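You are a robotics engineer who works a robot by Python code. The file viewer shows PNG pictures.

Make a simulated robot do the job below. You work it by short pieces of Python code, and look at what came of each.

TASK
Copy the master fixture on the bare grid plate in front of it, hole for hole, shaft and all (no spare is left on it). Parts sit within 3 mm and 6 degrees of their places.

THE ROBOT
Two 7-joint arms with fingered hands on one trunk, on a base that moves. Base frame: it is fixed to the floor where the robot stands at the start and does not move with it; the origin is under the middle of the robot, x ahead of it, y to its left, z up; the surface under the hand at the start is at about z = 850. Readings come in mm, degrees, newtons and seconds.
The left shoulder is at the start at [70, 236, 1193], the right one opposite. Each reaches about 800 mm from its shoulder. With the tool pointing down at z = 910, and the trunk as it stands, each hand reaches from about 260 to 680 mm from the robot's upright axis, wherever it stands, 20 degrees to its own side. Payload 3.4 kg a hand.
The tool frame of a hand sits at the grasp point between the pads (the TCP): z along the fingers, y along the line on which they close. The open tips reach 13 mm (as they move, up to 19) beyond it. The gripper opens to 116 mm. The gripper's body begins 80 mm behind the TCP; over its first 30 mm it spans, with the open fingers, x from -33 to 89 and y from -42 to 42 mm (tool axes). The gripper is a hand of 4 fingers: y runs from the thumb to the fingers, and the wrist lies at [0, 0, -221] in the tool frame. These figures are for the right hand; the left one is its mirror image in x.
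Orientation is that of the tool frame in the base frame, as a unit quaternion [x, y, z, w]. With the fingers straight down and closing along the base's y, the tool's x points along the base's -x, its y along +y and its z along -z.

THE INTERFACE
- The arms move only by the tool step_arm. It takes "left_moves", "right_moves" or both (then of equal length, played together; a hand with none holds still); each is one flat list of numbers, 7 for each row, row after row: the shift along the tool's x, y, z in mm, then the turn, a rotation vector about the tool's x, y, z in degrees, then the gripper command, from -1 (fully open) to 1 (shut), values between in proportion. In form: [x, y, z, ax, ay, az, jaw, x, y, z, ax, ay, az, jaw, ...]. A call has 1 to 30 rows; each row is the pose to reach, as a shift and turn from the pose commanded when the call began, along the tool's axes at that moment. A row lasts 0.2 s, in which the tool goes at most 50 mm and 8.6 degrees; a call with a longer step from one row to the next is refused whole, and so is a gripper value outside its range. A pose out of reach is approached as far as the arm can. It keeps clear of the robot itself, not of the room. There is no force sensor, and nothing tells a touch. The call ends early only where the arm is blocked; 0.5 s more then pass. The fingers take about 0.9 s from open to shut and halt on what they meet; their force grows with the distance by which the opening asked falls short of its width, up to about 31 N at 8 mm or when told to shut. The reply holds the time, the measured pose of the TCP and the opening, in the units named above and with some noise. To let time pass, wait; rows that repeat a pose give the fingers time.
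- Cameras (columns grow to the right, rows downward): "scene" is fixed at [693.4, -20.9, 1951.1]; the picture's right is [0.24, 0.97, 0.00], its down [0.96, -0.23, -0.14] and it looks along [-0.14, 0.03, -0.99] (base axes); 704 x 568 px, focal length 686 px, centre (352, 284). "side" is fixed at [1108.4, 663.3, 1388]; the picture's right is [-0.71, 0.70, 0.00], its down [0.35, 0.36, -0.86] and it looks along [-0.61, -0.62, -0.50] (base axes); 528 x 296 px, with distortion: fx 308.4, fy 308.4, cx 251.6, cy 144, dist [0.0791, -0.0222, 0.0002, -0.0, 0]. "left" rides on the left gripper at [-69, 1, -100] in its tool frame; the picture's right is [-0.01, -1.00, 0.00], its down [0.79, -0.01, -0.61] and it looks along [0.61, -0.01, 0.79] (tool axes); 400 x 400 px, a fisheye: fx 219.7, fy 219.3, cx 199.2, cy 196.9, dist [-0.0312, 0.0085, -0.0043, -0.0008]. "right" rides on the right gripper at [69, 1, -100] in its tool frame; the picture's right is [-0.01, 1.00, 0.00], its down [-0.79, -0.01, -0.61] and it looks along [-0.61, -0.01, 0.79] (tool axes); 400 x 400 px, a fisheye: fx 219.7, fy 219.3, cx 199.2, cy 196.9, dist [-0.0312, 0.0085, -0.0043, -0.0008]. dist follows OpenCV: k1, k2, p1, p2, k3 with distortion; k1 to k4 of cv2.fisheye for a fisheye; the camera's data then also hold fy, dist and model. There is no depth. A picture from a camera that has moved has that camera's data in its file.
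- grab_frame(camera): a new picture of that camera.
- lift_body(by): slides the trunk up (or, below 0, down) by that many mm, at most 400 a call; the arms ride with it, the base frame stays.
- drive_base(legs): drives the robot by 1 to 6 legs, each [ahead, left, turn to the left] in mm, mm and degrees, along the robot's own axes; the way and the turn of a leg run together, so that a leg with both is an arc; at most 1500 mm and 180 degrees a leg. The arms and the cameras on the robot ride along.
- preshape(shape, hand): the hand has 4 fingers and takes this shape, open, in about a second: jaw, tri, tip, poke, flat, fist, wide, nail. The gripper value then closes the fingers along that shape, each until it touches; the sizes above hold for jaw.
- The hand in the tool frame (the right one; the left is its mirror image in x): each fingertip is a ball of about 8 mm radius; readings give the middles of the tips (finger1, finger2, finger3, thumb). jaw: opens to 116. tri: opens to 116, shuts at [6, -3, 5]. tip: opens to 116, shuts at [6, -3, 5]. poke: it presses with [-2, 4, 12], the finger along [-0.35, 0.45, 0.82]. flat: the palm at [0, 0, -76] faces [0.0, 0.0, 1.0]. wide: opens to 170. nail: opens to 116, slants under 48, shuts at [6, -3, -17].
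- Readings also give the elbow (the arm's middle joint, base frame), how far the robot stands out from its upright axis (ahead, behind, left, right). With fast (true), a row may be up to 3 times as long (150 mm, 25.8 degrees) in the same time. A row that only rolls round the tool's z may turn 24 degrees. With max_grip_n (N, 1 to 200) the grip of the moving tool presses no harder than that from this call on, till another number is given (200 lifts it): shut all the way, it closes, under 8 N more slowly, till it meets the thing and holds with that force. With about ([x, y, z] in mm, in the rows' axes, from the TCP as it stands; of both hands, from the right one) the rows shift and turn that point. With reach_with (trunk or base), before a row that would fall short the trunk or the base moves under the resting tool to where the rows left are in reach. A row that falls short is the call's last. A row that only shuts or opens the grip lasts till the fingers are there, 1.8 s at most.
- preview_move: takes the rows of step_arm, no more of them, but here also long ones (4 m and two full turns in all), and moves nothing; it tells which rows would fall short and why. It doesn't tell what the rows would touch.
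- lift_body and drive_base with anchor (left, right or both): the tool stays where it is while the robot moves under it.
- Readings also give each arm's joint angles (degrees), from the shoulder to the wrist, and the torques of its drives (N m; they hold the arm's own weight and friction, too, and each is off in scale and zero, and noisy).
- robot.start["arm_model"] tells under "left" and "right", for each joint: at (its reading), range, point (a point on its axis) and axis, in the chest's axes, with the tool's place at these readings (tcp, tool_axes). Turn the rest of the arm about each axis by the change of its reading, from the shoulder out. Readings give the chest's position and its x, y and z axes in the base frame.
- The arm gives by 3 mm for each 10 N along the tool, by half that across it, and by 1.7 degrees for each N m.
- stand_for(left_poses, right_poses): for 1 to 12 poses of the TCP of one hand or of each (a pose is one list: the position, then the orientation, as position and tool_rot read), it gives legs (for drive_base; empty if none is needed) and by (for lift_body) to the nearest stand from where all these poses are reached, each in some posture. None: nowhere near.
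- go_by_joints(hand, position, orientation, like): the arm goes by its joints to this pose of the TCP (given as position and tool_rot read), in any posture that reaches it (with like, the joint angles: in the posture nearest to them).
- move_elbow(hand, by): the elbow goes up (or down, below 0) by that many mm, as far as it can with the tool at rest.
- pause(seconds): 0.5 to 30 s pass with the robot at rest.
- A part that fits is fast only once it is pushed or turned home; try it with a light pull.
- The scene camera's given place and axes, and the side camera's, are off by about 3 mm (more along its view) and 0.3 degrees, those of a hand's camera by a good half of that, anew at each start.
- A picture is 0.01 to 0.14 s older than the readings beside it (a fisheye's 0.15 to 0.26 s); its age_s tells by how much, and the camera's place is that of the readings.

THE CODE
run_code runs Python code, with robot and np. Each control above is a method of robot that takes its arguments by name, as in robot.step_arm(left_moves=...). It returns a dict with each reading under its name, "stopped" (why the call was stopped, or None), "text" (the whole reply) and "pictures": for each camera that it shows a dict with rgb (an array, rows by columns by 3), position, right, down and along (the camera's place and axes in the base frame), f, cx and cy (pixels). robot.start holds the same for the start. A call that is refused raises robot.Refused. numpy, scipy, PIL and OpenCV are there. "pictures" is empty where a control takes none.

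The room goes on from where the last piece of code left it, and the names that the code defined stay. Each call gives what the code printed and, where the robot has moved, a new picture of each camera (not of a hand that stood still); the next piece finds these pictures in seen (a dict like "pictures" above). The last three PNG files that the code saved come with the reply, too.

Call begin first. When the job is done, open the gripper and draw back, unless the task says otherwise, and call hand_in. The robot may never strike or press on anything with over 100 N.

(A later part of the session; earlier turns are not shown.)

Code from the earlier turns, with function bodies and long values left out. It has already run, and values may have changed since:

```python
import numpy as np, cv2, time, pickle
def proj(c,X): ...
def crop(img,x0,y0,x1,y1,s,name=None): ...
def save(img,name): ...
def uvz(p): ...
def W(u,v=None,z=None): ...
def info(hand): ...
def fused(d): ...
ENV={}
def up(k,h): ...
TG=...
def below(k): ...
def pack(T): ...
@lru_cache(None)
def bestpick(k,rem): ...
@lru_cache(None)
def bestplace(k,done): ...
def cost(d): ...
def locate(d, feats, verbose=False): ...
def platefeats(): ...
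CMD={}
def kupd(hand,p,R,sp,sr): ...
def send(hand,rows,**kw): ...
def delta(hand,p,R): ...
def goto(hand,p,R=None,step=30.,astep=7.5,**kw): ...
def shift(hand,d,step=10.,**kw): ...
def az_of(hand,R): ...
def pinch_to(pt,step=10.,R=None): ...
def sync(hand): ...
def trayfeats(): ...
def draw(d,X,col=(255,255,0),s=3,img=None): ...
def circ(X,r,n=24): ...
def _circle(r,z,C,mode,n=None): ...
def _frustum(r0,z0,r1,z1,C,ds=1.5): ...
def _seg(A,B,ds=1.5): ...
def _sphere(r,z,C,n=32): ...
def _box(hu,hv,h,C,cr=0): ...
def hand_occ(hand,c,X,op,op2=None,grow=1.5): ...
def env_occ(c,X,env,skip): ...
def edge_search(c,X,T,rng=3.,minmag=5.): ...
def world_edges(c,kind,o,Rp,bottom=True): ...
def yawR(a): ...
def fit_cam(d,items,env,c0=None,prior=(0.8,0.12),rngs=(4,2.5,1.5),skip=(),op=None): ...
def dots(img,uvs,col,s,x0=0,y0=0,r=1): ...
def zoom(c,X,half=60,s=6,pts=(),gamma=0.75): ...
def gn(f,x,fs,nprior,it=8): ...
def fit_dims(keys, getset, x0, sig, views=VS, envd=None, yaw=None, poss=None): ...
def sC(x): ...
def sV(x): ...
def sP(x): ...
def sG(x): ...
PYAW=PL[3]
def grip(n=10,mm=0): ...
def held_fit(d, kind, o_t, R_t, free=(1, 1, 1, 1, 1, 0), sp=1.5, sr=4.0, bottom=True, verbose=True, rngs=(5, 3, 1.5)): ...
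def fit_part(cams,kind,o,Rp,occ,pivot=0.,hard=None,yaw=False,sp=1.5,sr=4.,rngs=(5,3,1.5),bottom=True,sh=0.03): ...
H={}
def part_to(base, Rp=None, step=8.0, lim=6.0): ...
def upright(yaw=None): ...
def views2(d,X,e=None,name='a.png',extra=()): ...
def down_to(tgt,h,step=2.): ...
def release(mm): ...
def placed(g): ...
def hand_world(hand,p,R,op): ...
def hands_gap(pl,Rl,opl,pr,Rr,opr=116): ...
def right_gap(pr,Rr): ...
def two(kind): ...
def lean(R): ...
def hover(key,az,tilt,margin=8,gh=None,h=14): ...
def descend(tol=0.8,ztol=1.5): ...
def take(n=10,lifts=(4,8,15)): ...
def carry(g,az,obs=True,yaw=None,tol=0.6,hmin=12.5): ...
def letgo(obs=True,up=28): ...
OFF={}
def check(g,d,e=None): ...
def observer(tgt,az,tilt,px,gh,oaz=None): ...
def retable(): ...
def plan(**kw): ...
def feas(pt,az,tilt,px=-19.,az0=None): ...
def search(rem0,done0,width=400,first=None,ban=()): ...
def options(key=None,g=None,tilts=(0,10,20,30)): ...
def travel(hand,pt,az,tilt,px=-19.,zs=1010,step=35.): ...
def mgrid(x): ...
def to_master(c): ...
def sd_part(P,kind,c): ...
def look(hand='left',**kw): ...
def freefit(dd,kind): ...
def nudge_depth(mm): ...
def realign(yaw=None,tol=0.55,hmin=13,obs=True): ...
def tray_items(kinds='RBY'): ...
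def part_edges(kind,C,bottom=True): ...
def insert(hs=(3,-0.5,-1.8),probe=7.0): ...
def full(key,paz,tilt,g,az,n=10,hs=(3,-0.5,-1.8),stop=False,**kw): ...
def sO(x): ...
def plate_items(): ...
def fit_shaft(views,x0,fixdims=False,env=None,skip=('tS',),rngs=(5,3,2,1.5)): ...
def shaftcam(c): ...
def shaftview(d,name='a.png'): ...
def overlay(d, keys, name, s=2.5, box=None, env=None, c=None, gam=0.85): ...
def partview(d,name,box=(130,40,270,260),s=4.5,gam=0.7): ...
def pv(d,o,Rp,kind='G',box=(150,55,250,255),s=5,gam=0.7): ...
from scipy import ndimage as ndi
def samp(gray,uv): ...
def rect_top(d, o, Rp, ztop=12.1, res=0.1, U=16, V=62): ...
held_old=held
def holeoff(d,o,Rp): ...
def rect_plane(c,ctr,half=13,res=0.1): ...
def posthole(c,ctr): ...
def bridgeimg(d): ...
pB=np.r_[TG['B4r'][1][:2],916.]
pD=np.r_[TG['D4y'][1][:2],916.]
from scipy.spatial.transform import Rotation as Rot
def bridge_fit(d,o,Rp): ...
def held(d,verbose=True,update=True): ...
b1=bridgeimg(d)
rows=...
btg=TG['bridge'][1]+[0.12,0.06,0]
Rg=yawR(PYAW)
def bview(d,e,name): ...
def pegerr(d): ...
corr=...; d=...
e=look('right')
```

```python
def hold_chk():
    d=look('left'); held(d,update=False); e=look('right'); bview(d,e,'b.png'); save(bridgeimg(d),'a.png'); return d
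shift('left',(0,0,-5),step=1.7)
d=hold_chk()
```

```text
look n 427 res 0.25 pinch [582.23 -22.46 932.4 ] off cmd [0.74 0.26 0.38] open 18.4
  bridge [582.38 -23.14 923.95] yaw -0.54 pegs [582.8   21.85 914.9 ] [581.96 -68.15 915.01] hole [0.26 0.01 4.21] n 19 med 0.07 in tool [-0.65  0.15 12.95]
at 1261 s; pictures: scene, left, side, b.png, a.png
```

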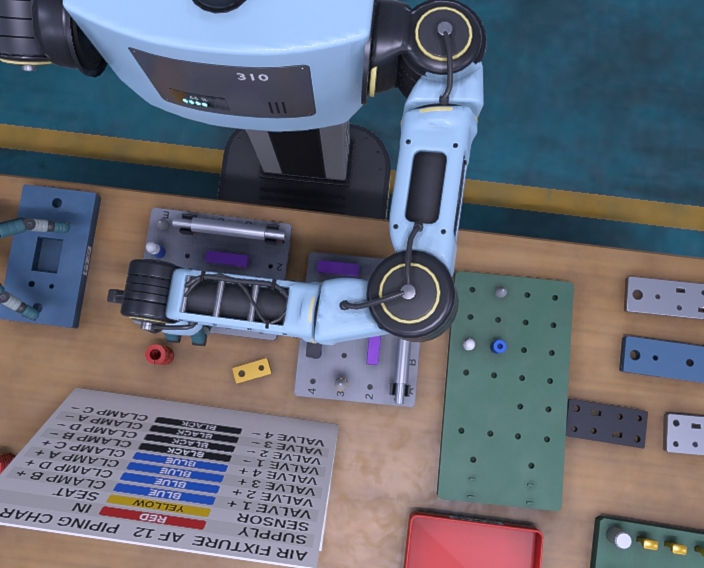

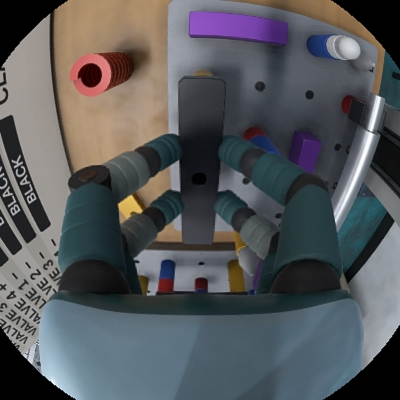

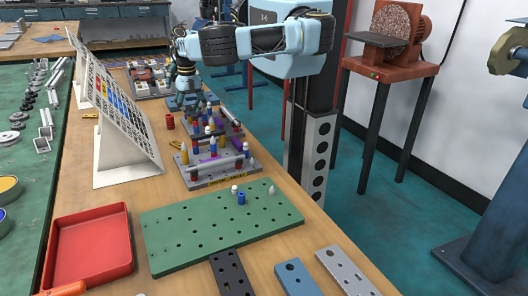

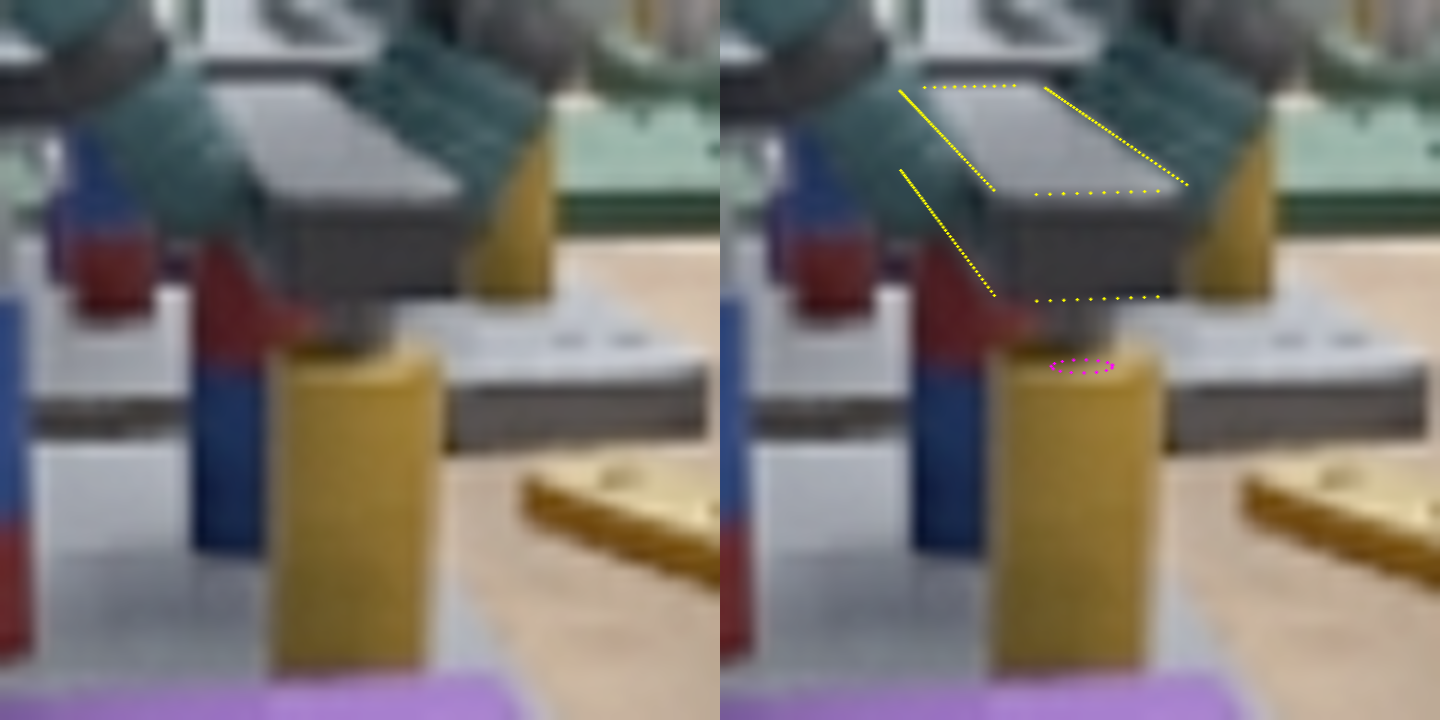

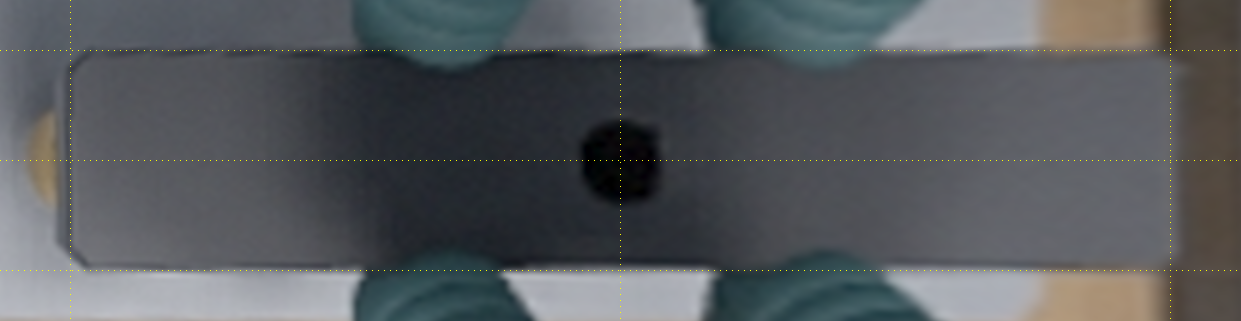

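```python
shift('left',(-1.0,0,-1),step=1)
d=look('left'); held(d,update=False)
shift('left',(0,0,-3),step=1.5)
d=hold_chk()
```

```text
look n 429 res 0.24 pinch [581.23 -22.75 931.44] off cmd [ 0.59 -0.09  0.33] open 18.4
  bridge [581.37 -23.43 922.99] yaw -0.61 pegs [581.85  21.56 913.96] [580.88 -68.44 914.02] hole [ 0.21 -0.    4.2 ] n 19 med 0.07 in tool [-0.65  0.15 12.95]
  look n 431 res 0.24 pinch [581.16 -22.81 929.1 ] off cmd [ 0.4  -0.12  0.92] open 18.4
  bridge [581.3  -23.49 920.65] yaw -0.57 pegs [581.75  21.49 911.6 ] [580.85 -68.5  911.7 ] hole [ 0.26 -0.    4.17] n 19 med 0.06 in tool [-0.65  0.15 12.95]
at 1265 s; pictures: scene, left, side, b.png, a.png
```

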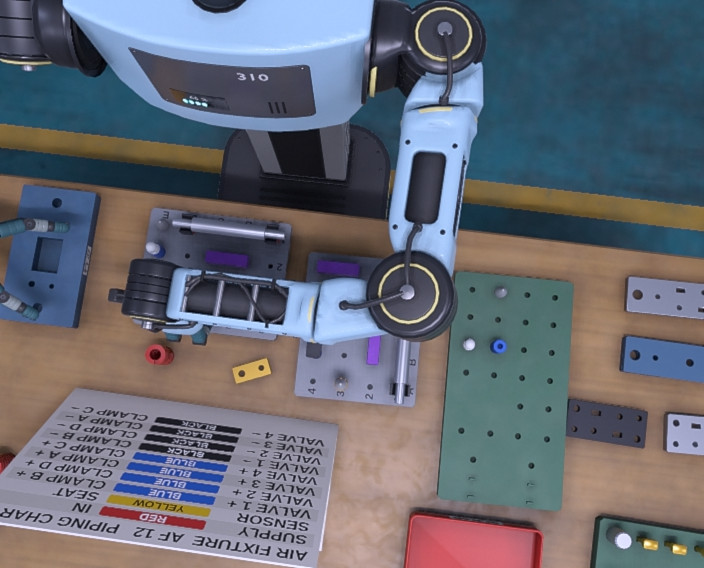

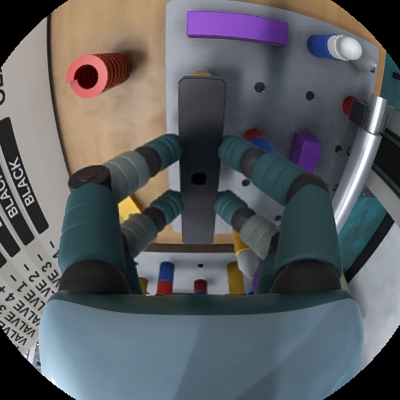

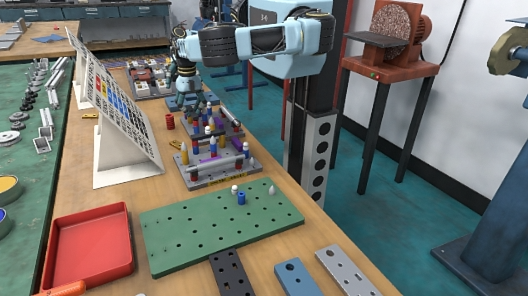

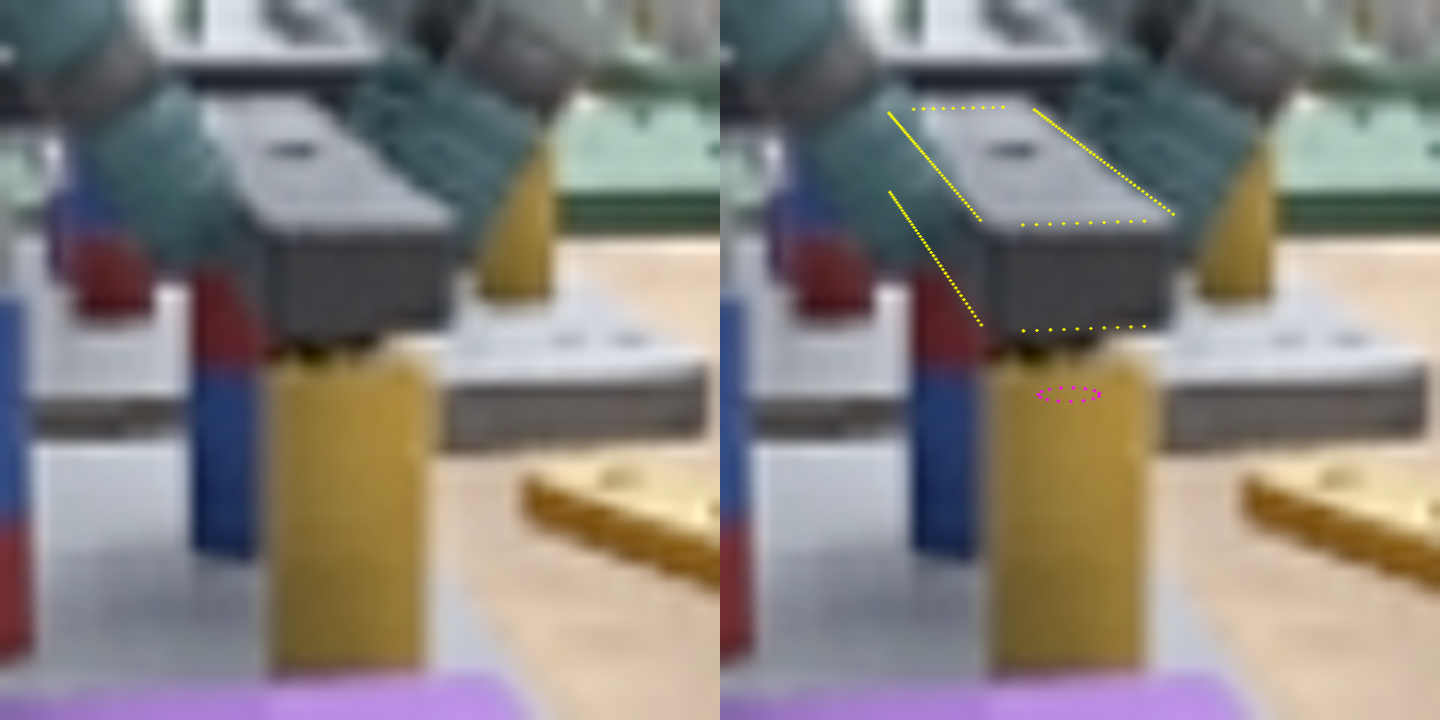

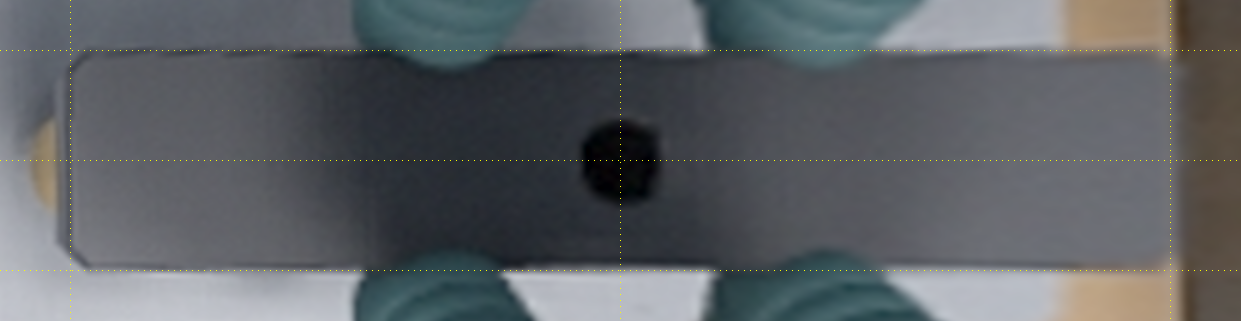

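```python
shift('left',(0,0,-4.2),step=1.5)
d=look('left'); held(d,update=False)
shift('left',(0,0,-1.5),step=1.5)
d=hold_chk()
```

```text
look n 434 res 0.22 pinch [580.82 -22.66 924.72] off cmd [-0.02  0.06  0.54] open 18.3
  bridge [580.95 -23.28 916.27] yaw -0.60 pegs [581.41  21.69 907.18] [580.46 -68.3  907.36] hole [0.22 0.06 4.2 ] n 19 med 0.05 in tool [-0.65  0.15 12.95]
  look n 436 res 0.24 pinch [580.54 -22.21 924.35] off cmd [-0.3   0.49  1.56] open 18.4
  bridge [580.72 -22.85 915.9 ] yaw -0.62 pegs [581.2   22.12 906.79] [580.23 -67.87 907.01] hole [0.27 0.05 4.18] n 19 med 0.05 in tool [-0.65  0.15 12.95]
at 1269 s; pictures: scene, left, side, b.png, a.png
```

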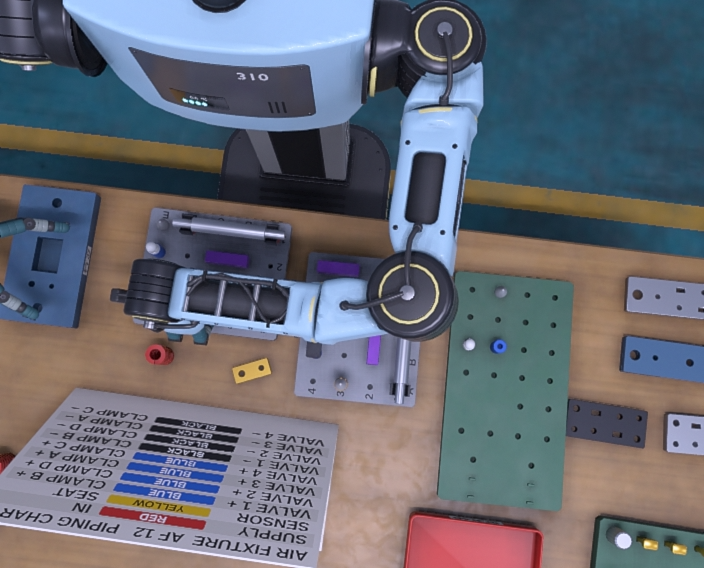

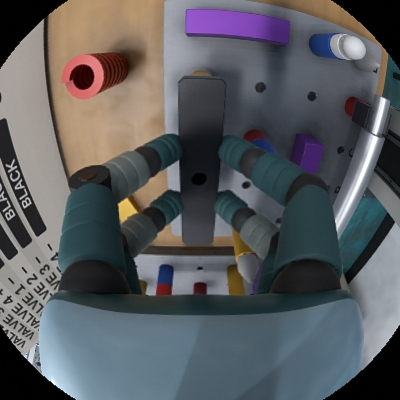

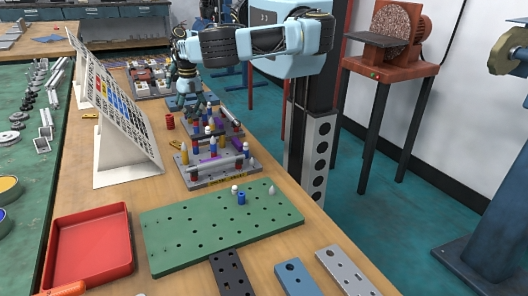

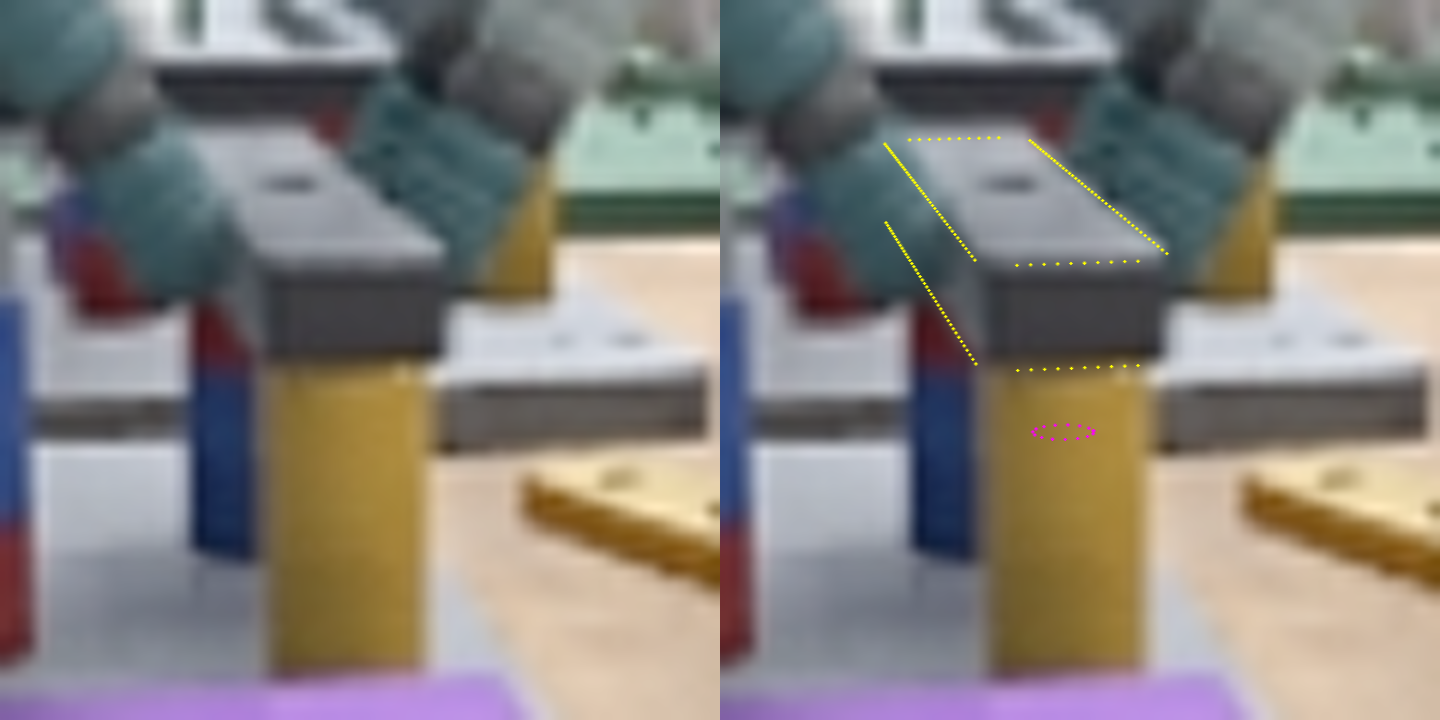

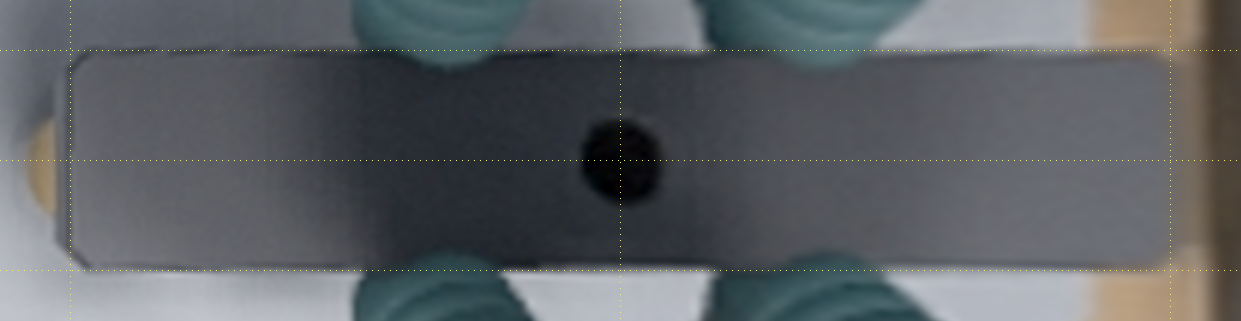

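```python
release(30)
shift('left',(0,0,30),step=6)
placed('bridge')
held=held_old
d=look('left')
o=W(*TG['bridge'][1]); Rp=yawR(PYAW)
x,ho,n,med,S=bridge_fit(d,o,Rp); print(x[0],np.degrees(x[1]),ho,n,med)
d['part']=(o,Rp,{})
save(bridgeimg(d),'a.png')
e=look('right'); bview(d,e,'b.png')
options('tO2','C4o')
```

```text
open 30.8
  look n 443 res 0.25 pinch [580.98 -22.93 952.6 ] off cmd [ 0.2  -0.35 -0.52] open 30.8
-0.07765728381476472 -0.0620188862960693 [0.01 0.19 4.3 ] 19 0.07210039449318656
tO2 tilt 0 [(22.1, 115), (20.0, 120), (17.6, 125), (15.0, 130), (12.1, 135)]
tO2 tilt 10 [(20.3, 115), (17.5, 120), (14.6, 125), (11.7, 130), (8.7, 135)]
tO2 tilt 20 [(17.3, 115), (14.2, 120), (11.0, 125), (7.9, 130), (4.7, 135)]
tO2 tilt 30 [(14.0, 115), (10.7, 120), (7.4, 125), (5.2, 270), (4.7, 200)]
C4o tilt 0 {60: 10, 80: 9, 100: 9, 120: 15, 140: 16, 160: 20, 180: 19, 200: 20, 220: 16, 240: 14, 260: 9, 280: 9, 300: 9}
C4o tilt 10 {60: 12, 80: 9, 100: 8, 120: 14, 140: 21, 160: 20, 180: 19, 200: 20, 220: 20, 240: 13, 260: 8, 280: 10, 300: 11}
C4o tilt 20 {60: 14, 80: 10, 100: 7, 120: 12, 140: 20, 160: 20, 180: 19, 200: 20, 220: 20, 240: 11, 260: 7, 280: 10, 300: 13}
C4o tilt 30 {60: 14, 80: 10, 100: 6, 120: 9, 140: 18, 160: 20, 180: 19, 200: 20, 220: 17, 240: 8, 260: 6, 280: 11, 300: 15}
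at 1274 s; pictures: scene, left, side, a.png, b.png
```

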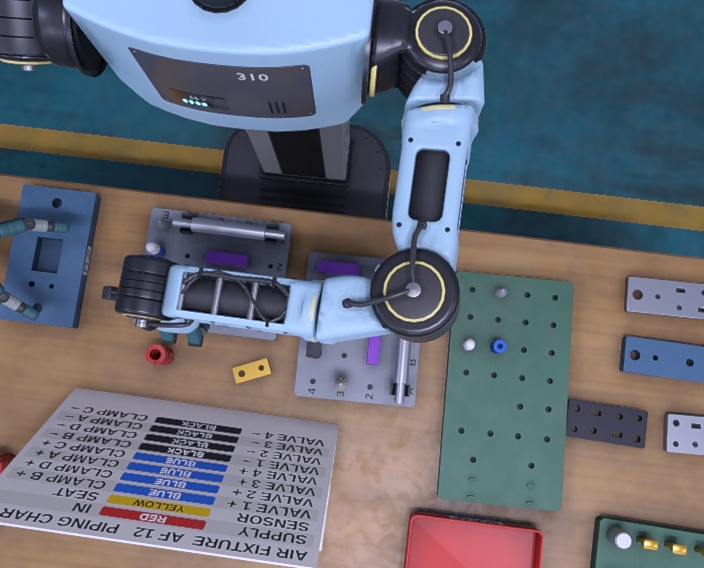

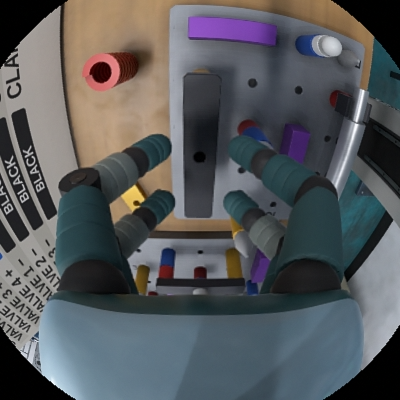

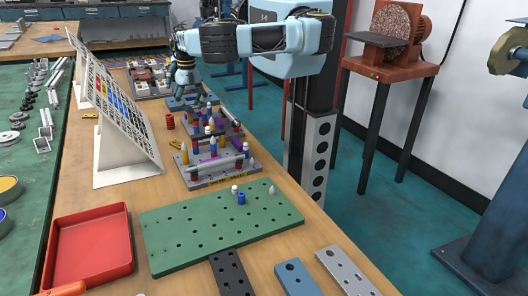

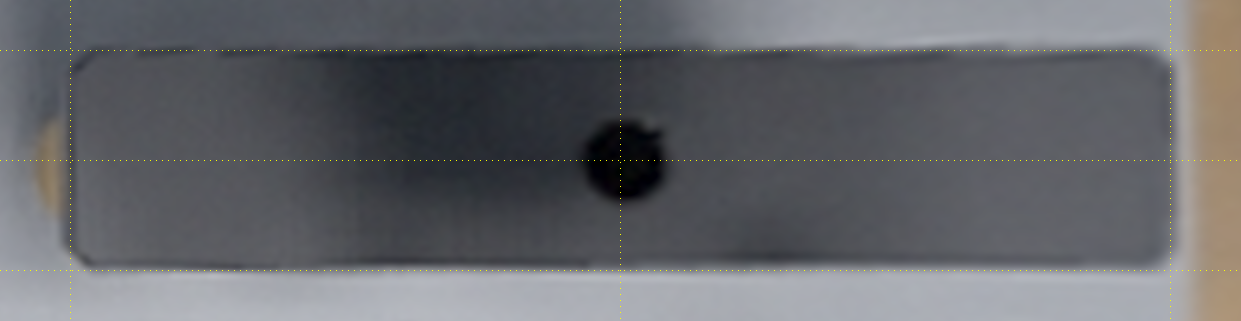

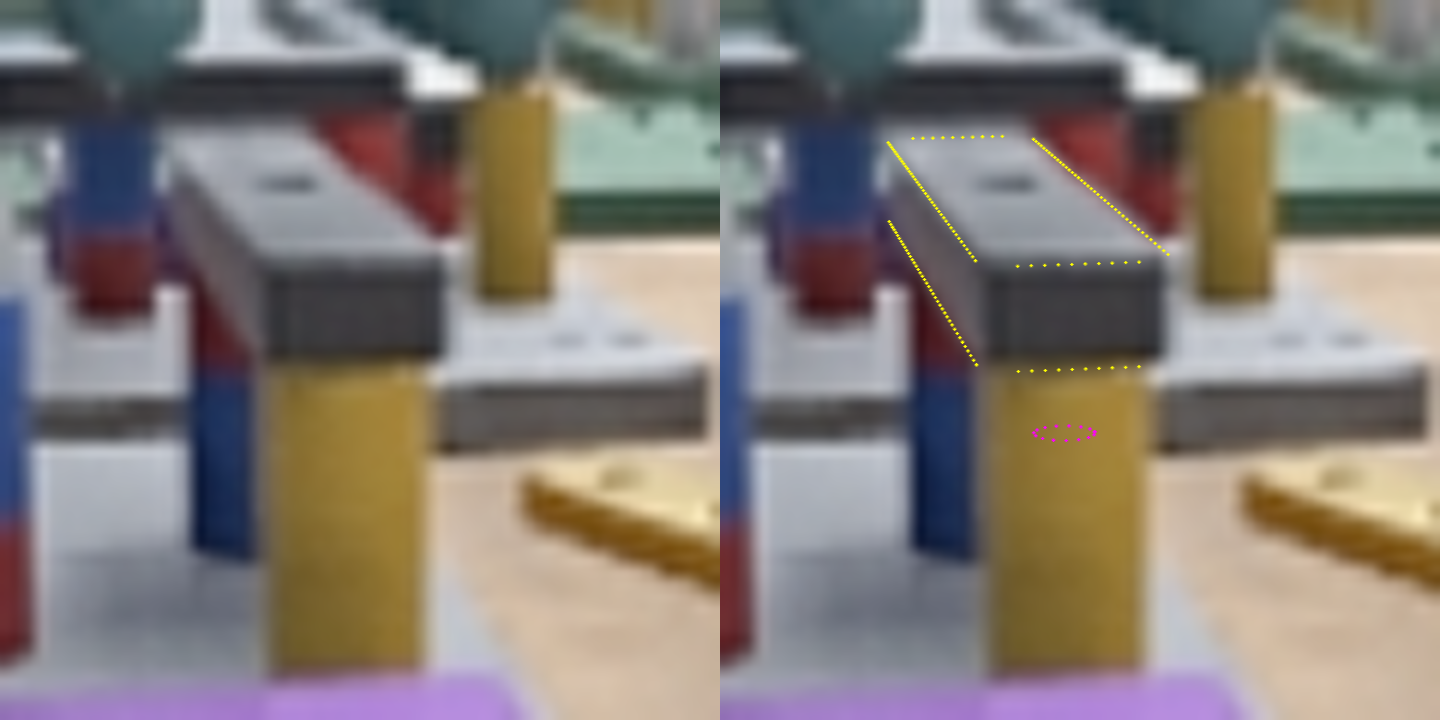

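```python
OFF['C4o']=np.array([0.0,0.15,0.0])
print(feas(ENV['tO2'][1]+[0,0,11.7],115,20), feas(TG['C4o'][1]+[0,0,11.7],150,20), feas(TG['C4o'][1]+[0,0,11.7],140,20),feas(TG['C4o'][1]+[0,0,11.7],180,20))
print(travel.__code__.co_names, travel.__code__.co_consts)
print(CMD['left'])
```

```text
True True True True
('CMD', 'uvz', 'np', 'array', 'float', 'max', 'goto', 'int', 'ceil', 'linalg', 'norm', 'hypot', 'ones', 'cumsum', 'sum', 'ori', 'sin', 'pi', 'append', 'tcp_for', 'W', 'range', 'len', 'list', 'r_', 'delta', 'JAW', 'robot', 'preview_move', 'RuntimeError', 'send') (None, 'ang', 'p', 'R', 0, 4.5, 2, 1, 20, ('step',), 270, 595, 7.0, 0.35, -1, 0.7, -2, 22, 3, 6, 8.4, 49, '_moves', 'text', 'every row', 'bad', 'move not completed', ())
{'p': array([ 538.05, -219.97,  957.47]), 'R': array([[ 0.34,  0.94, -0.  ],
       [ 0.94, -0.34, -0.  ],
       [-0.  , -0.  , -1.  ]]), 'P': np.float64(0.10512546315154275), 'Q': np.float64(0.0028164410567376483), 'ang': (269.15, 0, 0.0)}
at 1274 s; pictures: scene, side
```

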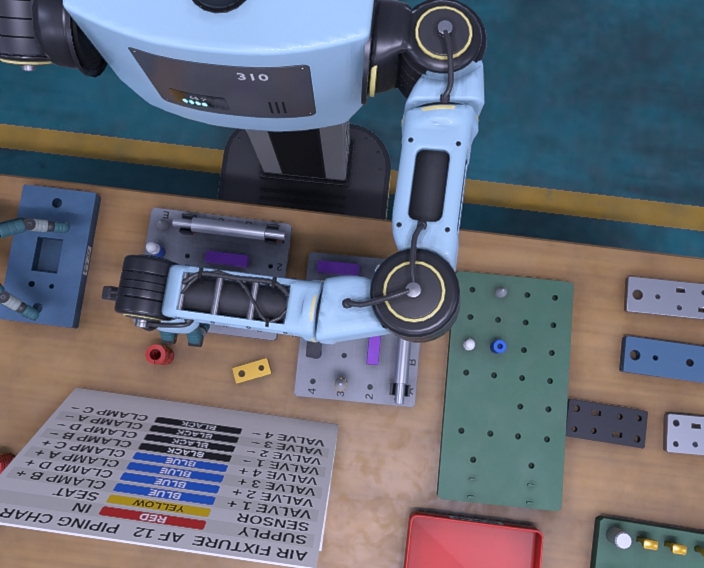

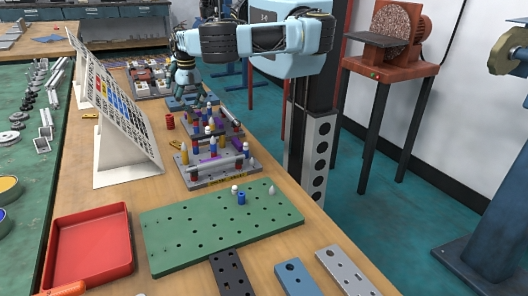

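```python
shift('left',(0,0,30),step=10)
hover('tO2',115,20)
descend()
print(info('left'))
```

```text
hover tO2 clearance (np.float64(17.31995511138745), 'tB1') gp [583.25 394.48 878.  ]
  look n 341 res 0.15 pinch [581.12 393.17 932.96] off cmd [-1.3  -0.48 -1.55] open 23.3
  look n 344 res 0.17 pinch [582.99 395.29 910.62] off cmd [-0.33  0.8   0.34] open 23.3
  look n 315 res 0.17 pinch [582.92 395.35 900.97] off cmd [-0.4   0.87 -0.28] open 23.3
  look n 297 res 0.18 pinch [583.17 396.24 881.71] off cmd [-0.    1.8   0.72] open 23.3
  look n 300 res 0.21 pinch [582.26 396.14 878.38] off cmd [-0.91  1.7   0.38] open 23.3
  look n 298 res 0.19 pinch [582.4  395.02 878.43] off cmd [-0.78  0.59  0.44] open 23.3
  look n 298 res 0.21 pinch [582.56 395.27 877.58] off cmd [-0.73  0.67 -0.56] open 23.3
  look n 297 res 0.18 pinch [582.64 394.88 877.43] off cmd [-0.64  0.3  -0.69] open 23.3
  part base [583.48 394.1  866.7 ] lean [-1.52  1.65]  in tool [-21.6   -0.44  14.97] n 45 med 0.22
left uvz [588.94 380.9  888.1 ] open 23.3 joints [84.3, 93.9, -108.3, 119.3, 92.6, -54.1, -134.8] elbow [ 294.  550. 1209.]
None
at 1298 s; pictures: scene, left, side
```

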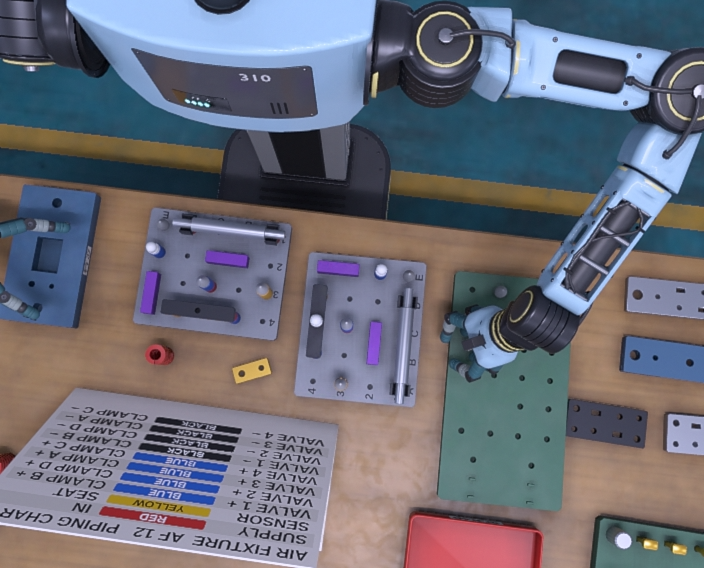

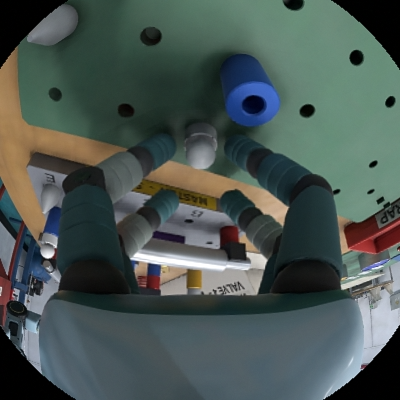

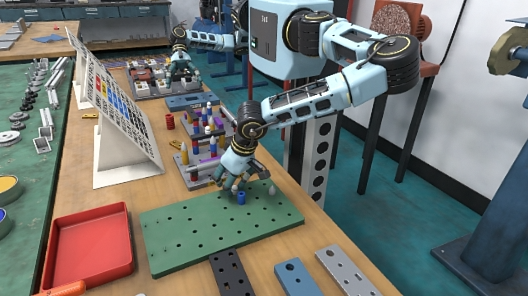

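```python
take(10)
```

```text
grip open 8.7 [[-19.2, 15.3, 3.8], [18.9, 7.4, 3.3], [19.0, -4.0, 4.2], [-17.6, -13.4, 2.7]]
  look n 274 res 0.18 pinch [582.65 394.79 877.66] off cmd [-0.46  0.12 -0.26] open 8.7
  part base [582.56 393.74 866.96] lean [-4.2  -0.31]  in tool [-21.72   0.52  14.89] n 35 med 0.19
  look n 280 res 0.16 pinch [582.65 394.99 890.58] off cmd [-0.46  0.33  0.66] open 8.7
  part base [582.71 393.84 879.77] lean [-4.65  0.27]  in tool [-21.62   0.43  15.05] n 34 med 0.14
  look n 319 res 0.15 pinch [583.27 395.47 905.53] off cmd [0.16 0.81 0.61] open 8.7
  part base [583.34 394.2  894.56] lean [-4.84  0.76]  in tool [-21.56   0.48  15.23] n 34 med 0.14
at 1305 s; pictures: scene, left, side, a.png
```

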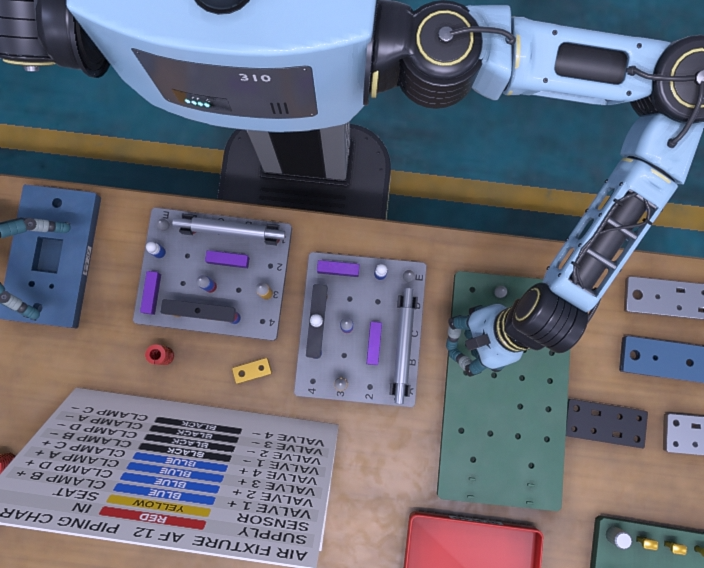

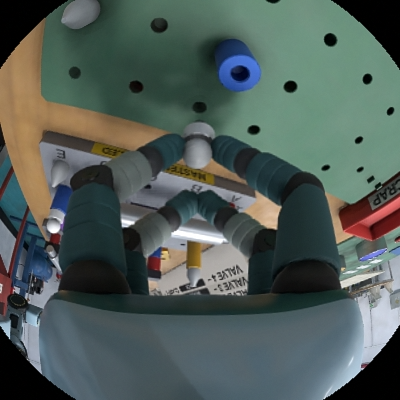

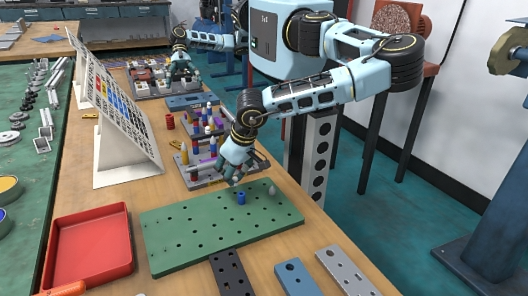

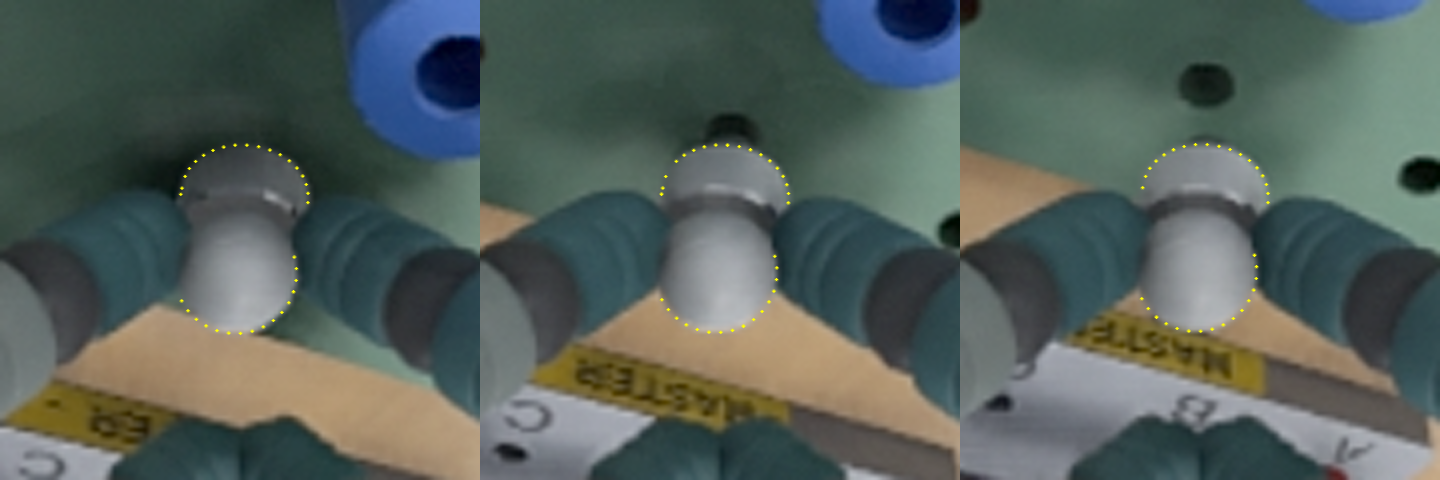

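```python
carry('C4o',150)
print(info('left'))
```

```text
carry C4o clearance (np.float64(22.11148307357019), 'pB4r') tgt [580.95 -23.34 928.  ]
  gap between hands 148
  look n 388 res 0.20 pinch [580.4  -23.3  978.74] off cmd [-0.5   0.15 -0.95] open 7.9
  part base [581.08 -23.93 967.11] lean [-1.08  0.61]  in tool [-22.13   0.18  15.74] n 33 med 0.26
  look n 460 res 0.19 pinch [579.99 -24.57 961.67] off cmd [-0.48 -1.71  0.03] open 7.9
  part base [580.71 -25.19 949.78] lean [-1.16  0.65]  in tool [-21.96   0.14  16.06] n 33 med 0.12
  look n 483 res 0.18 pinch [579.96 -23.21 952.52] off cmd [-0.56 -0.38  0.15] open 7.8
  part base [580.39 -23.51 940.59] lean [-0.09 -1.46]  in tool [-22.12   0.05  16.03] n 33 med 0.11
  tip error [-0.54  0.07  3.59]
left uvz [594.81 -30.82 964.  ] open 7.8 joints [91.3, 11.0, -99.4, 111.8, 70.5, -75.9, -15.5] elbow [ 561.  303. 1224.]
None
at 1318 s; pictures: scene, left, side, b.png
```

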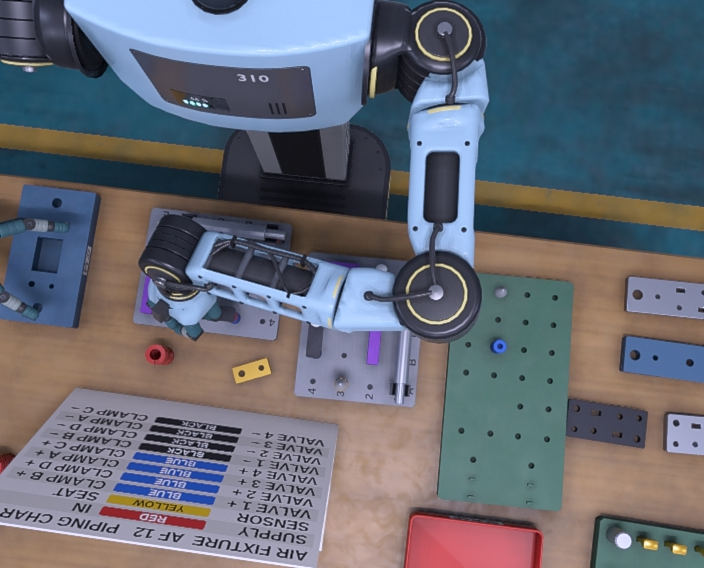

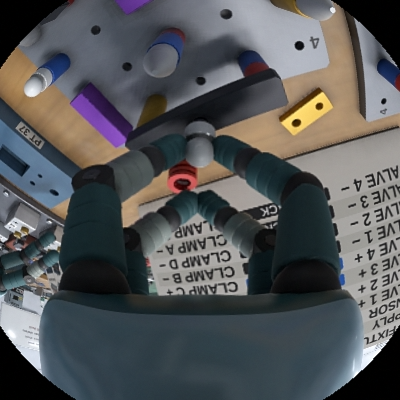

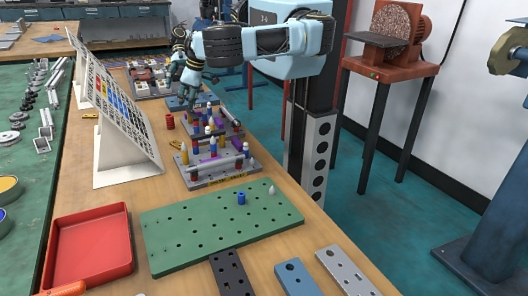

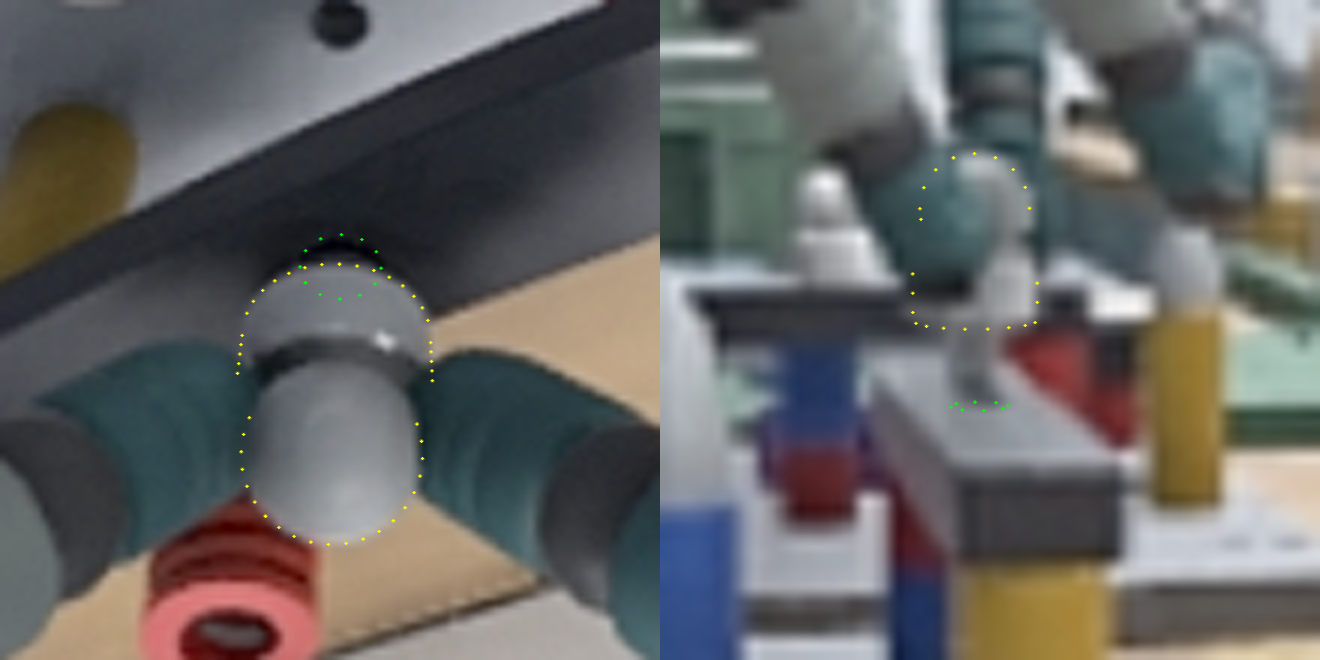

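```python
H['tgt']=H['tgt']+[0.3,0,0]
realign(tol=0.4)
```

```text
look n 477 res 0.20 pinch [580.65 -22.95 957.22] off cmd [-0.22 -0.19  0.37] open 7.8
  part base [581.1  -23.66 945.3 ] lean [-0.23  0.39]  in tool [-22.09   0.14  16.04] n 31 med 0.14
  look n 483 res 0.21 pinch [581.58 -21.93 953.6 ] off cmd [0.72 0.73 0.73] open 7.8
  part base [582.05 -22.65 941.65] lean [-0.34  0.47]  in tool [-22.06   0.14  16.07] n 32 med 0.13
  look n 477 res 0.18 pinch [581.36 -23.16 953.53] off cmd [ 0.53 -0.52  0.63] open 7.8
  part base [581.82 -23.87 941.59] lean [-0.32  0.37]  in tool [-22.08   0.13  16.07] n 32 med 0.11
  look n 487 res 0.20 pinch [581.04 -22.47 952.99] off cmd [0.21 0.18 0.08] open 7.8
  part base [581.52 -23.15 941.01] lean [-0.44  0.18]  in tool [-22.09   0.09  16.1 ] n 32 med 0.15
  tip error [0.34 0.17 4.02]
at 1325 s; pictures: scene, side, b.png
```

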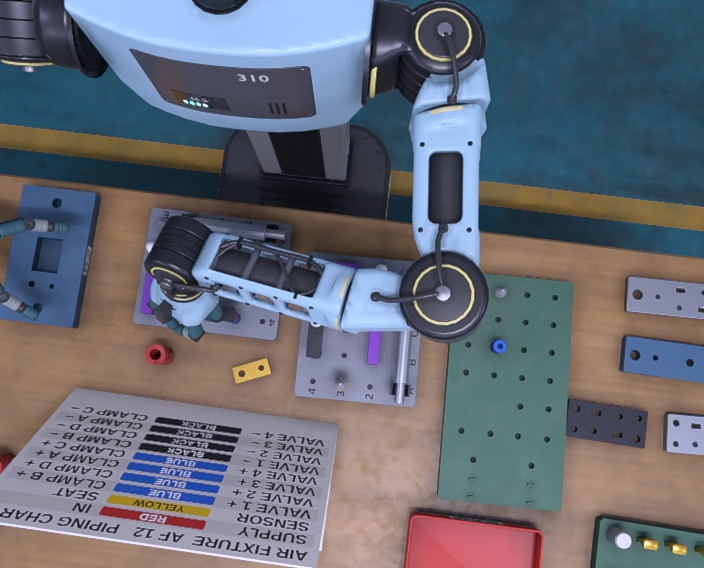

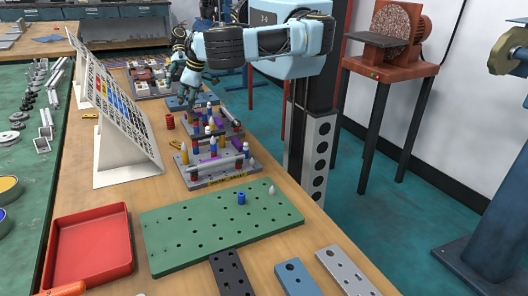

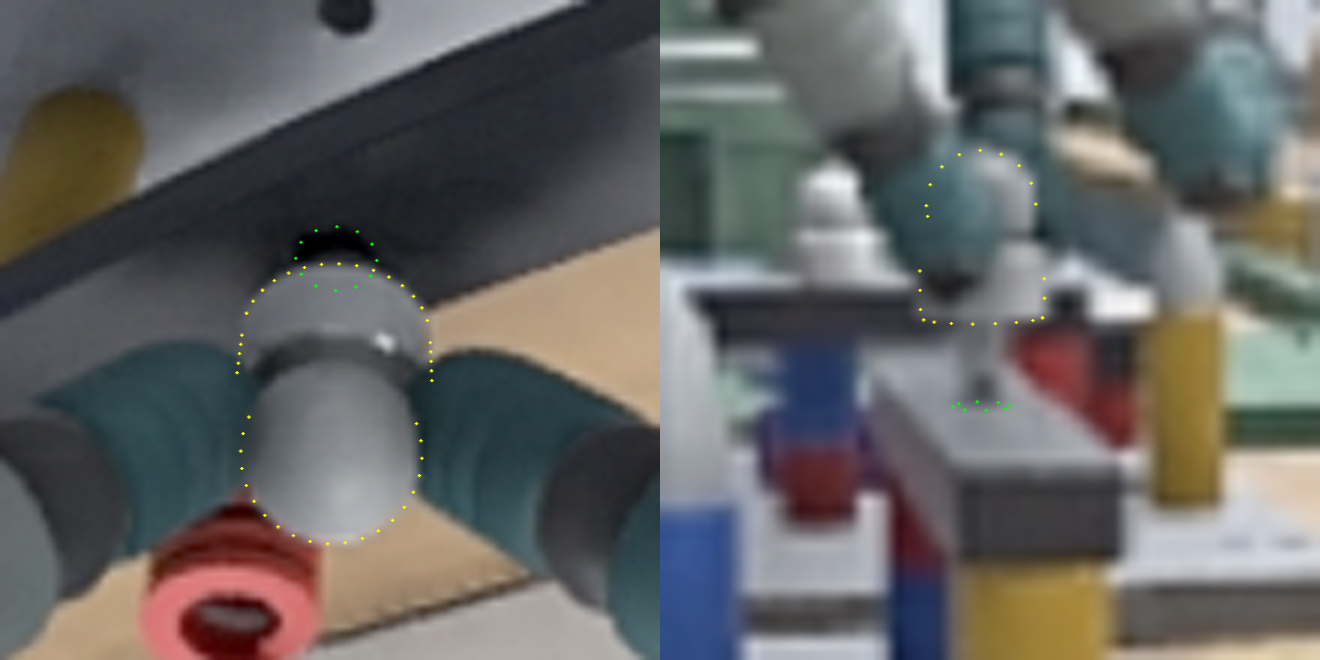

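```python
insert((3,-0.3,-1.4))
```

```text
part base [581.16 -22.87 934.73] lean [-1.02  0.03]  in tool [-21.99   0.15  16.08] n 33 med 0.08
  part base [580.97 -23.26 929.68] lean [-0.63 -0.01]  in tool [-22.04   0.16  16.03] n 33 med 0.10
  part base [580.81 -22.95 928.73] lean [-0.96  0.53]  in tool [-21.86   0.23  15.87] n 33 med 0.13
  part base [580.39 -22.71 928.96] lean [-1.26  0.23]  in tool [-21.68   0.3   15.38] n 33 med 0.21
at 1331 s; pictures: scene, left, side
```

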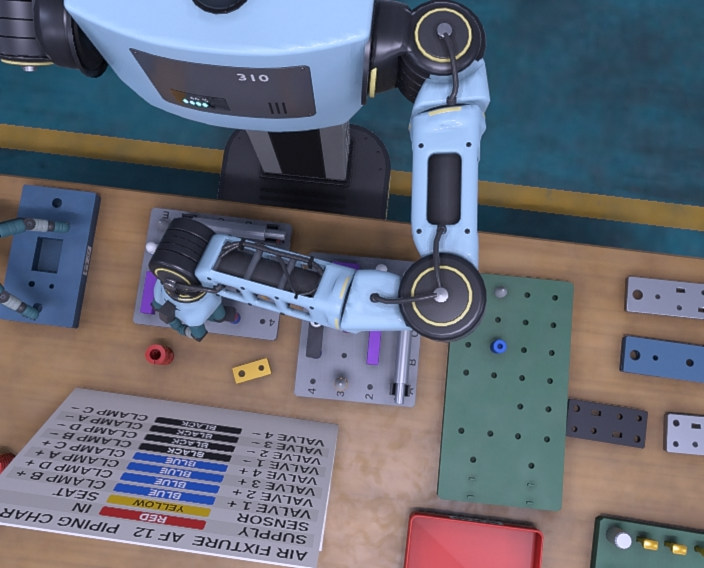

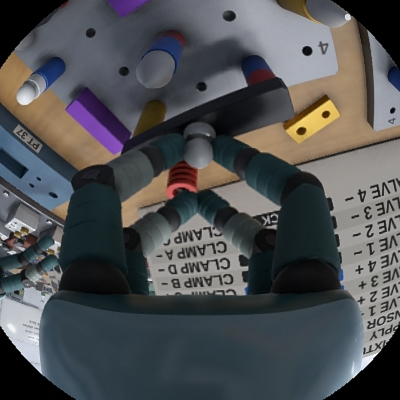

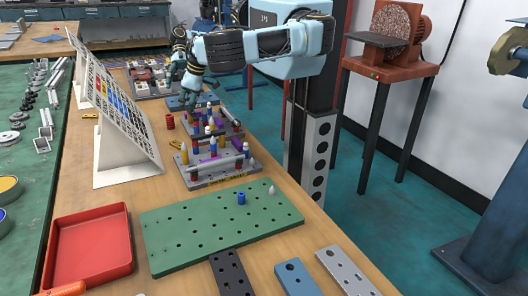

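```python
letgo()
```

```text
open 27.3
  look n 463 res 0.18 pinch [579.83 -22.64 967.03] off cmd [-0.93  0.02  0.4 ] open 26.1
  check C4o offset [0.05 0.28 0.  ] lean [0.55 0.14] yaw -0.0 n 46 med 0.09
at 1335 s; pictures: scene, left, side, c.png
```

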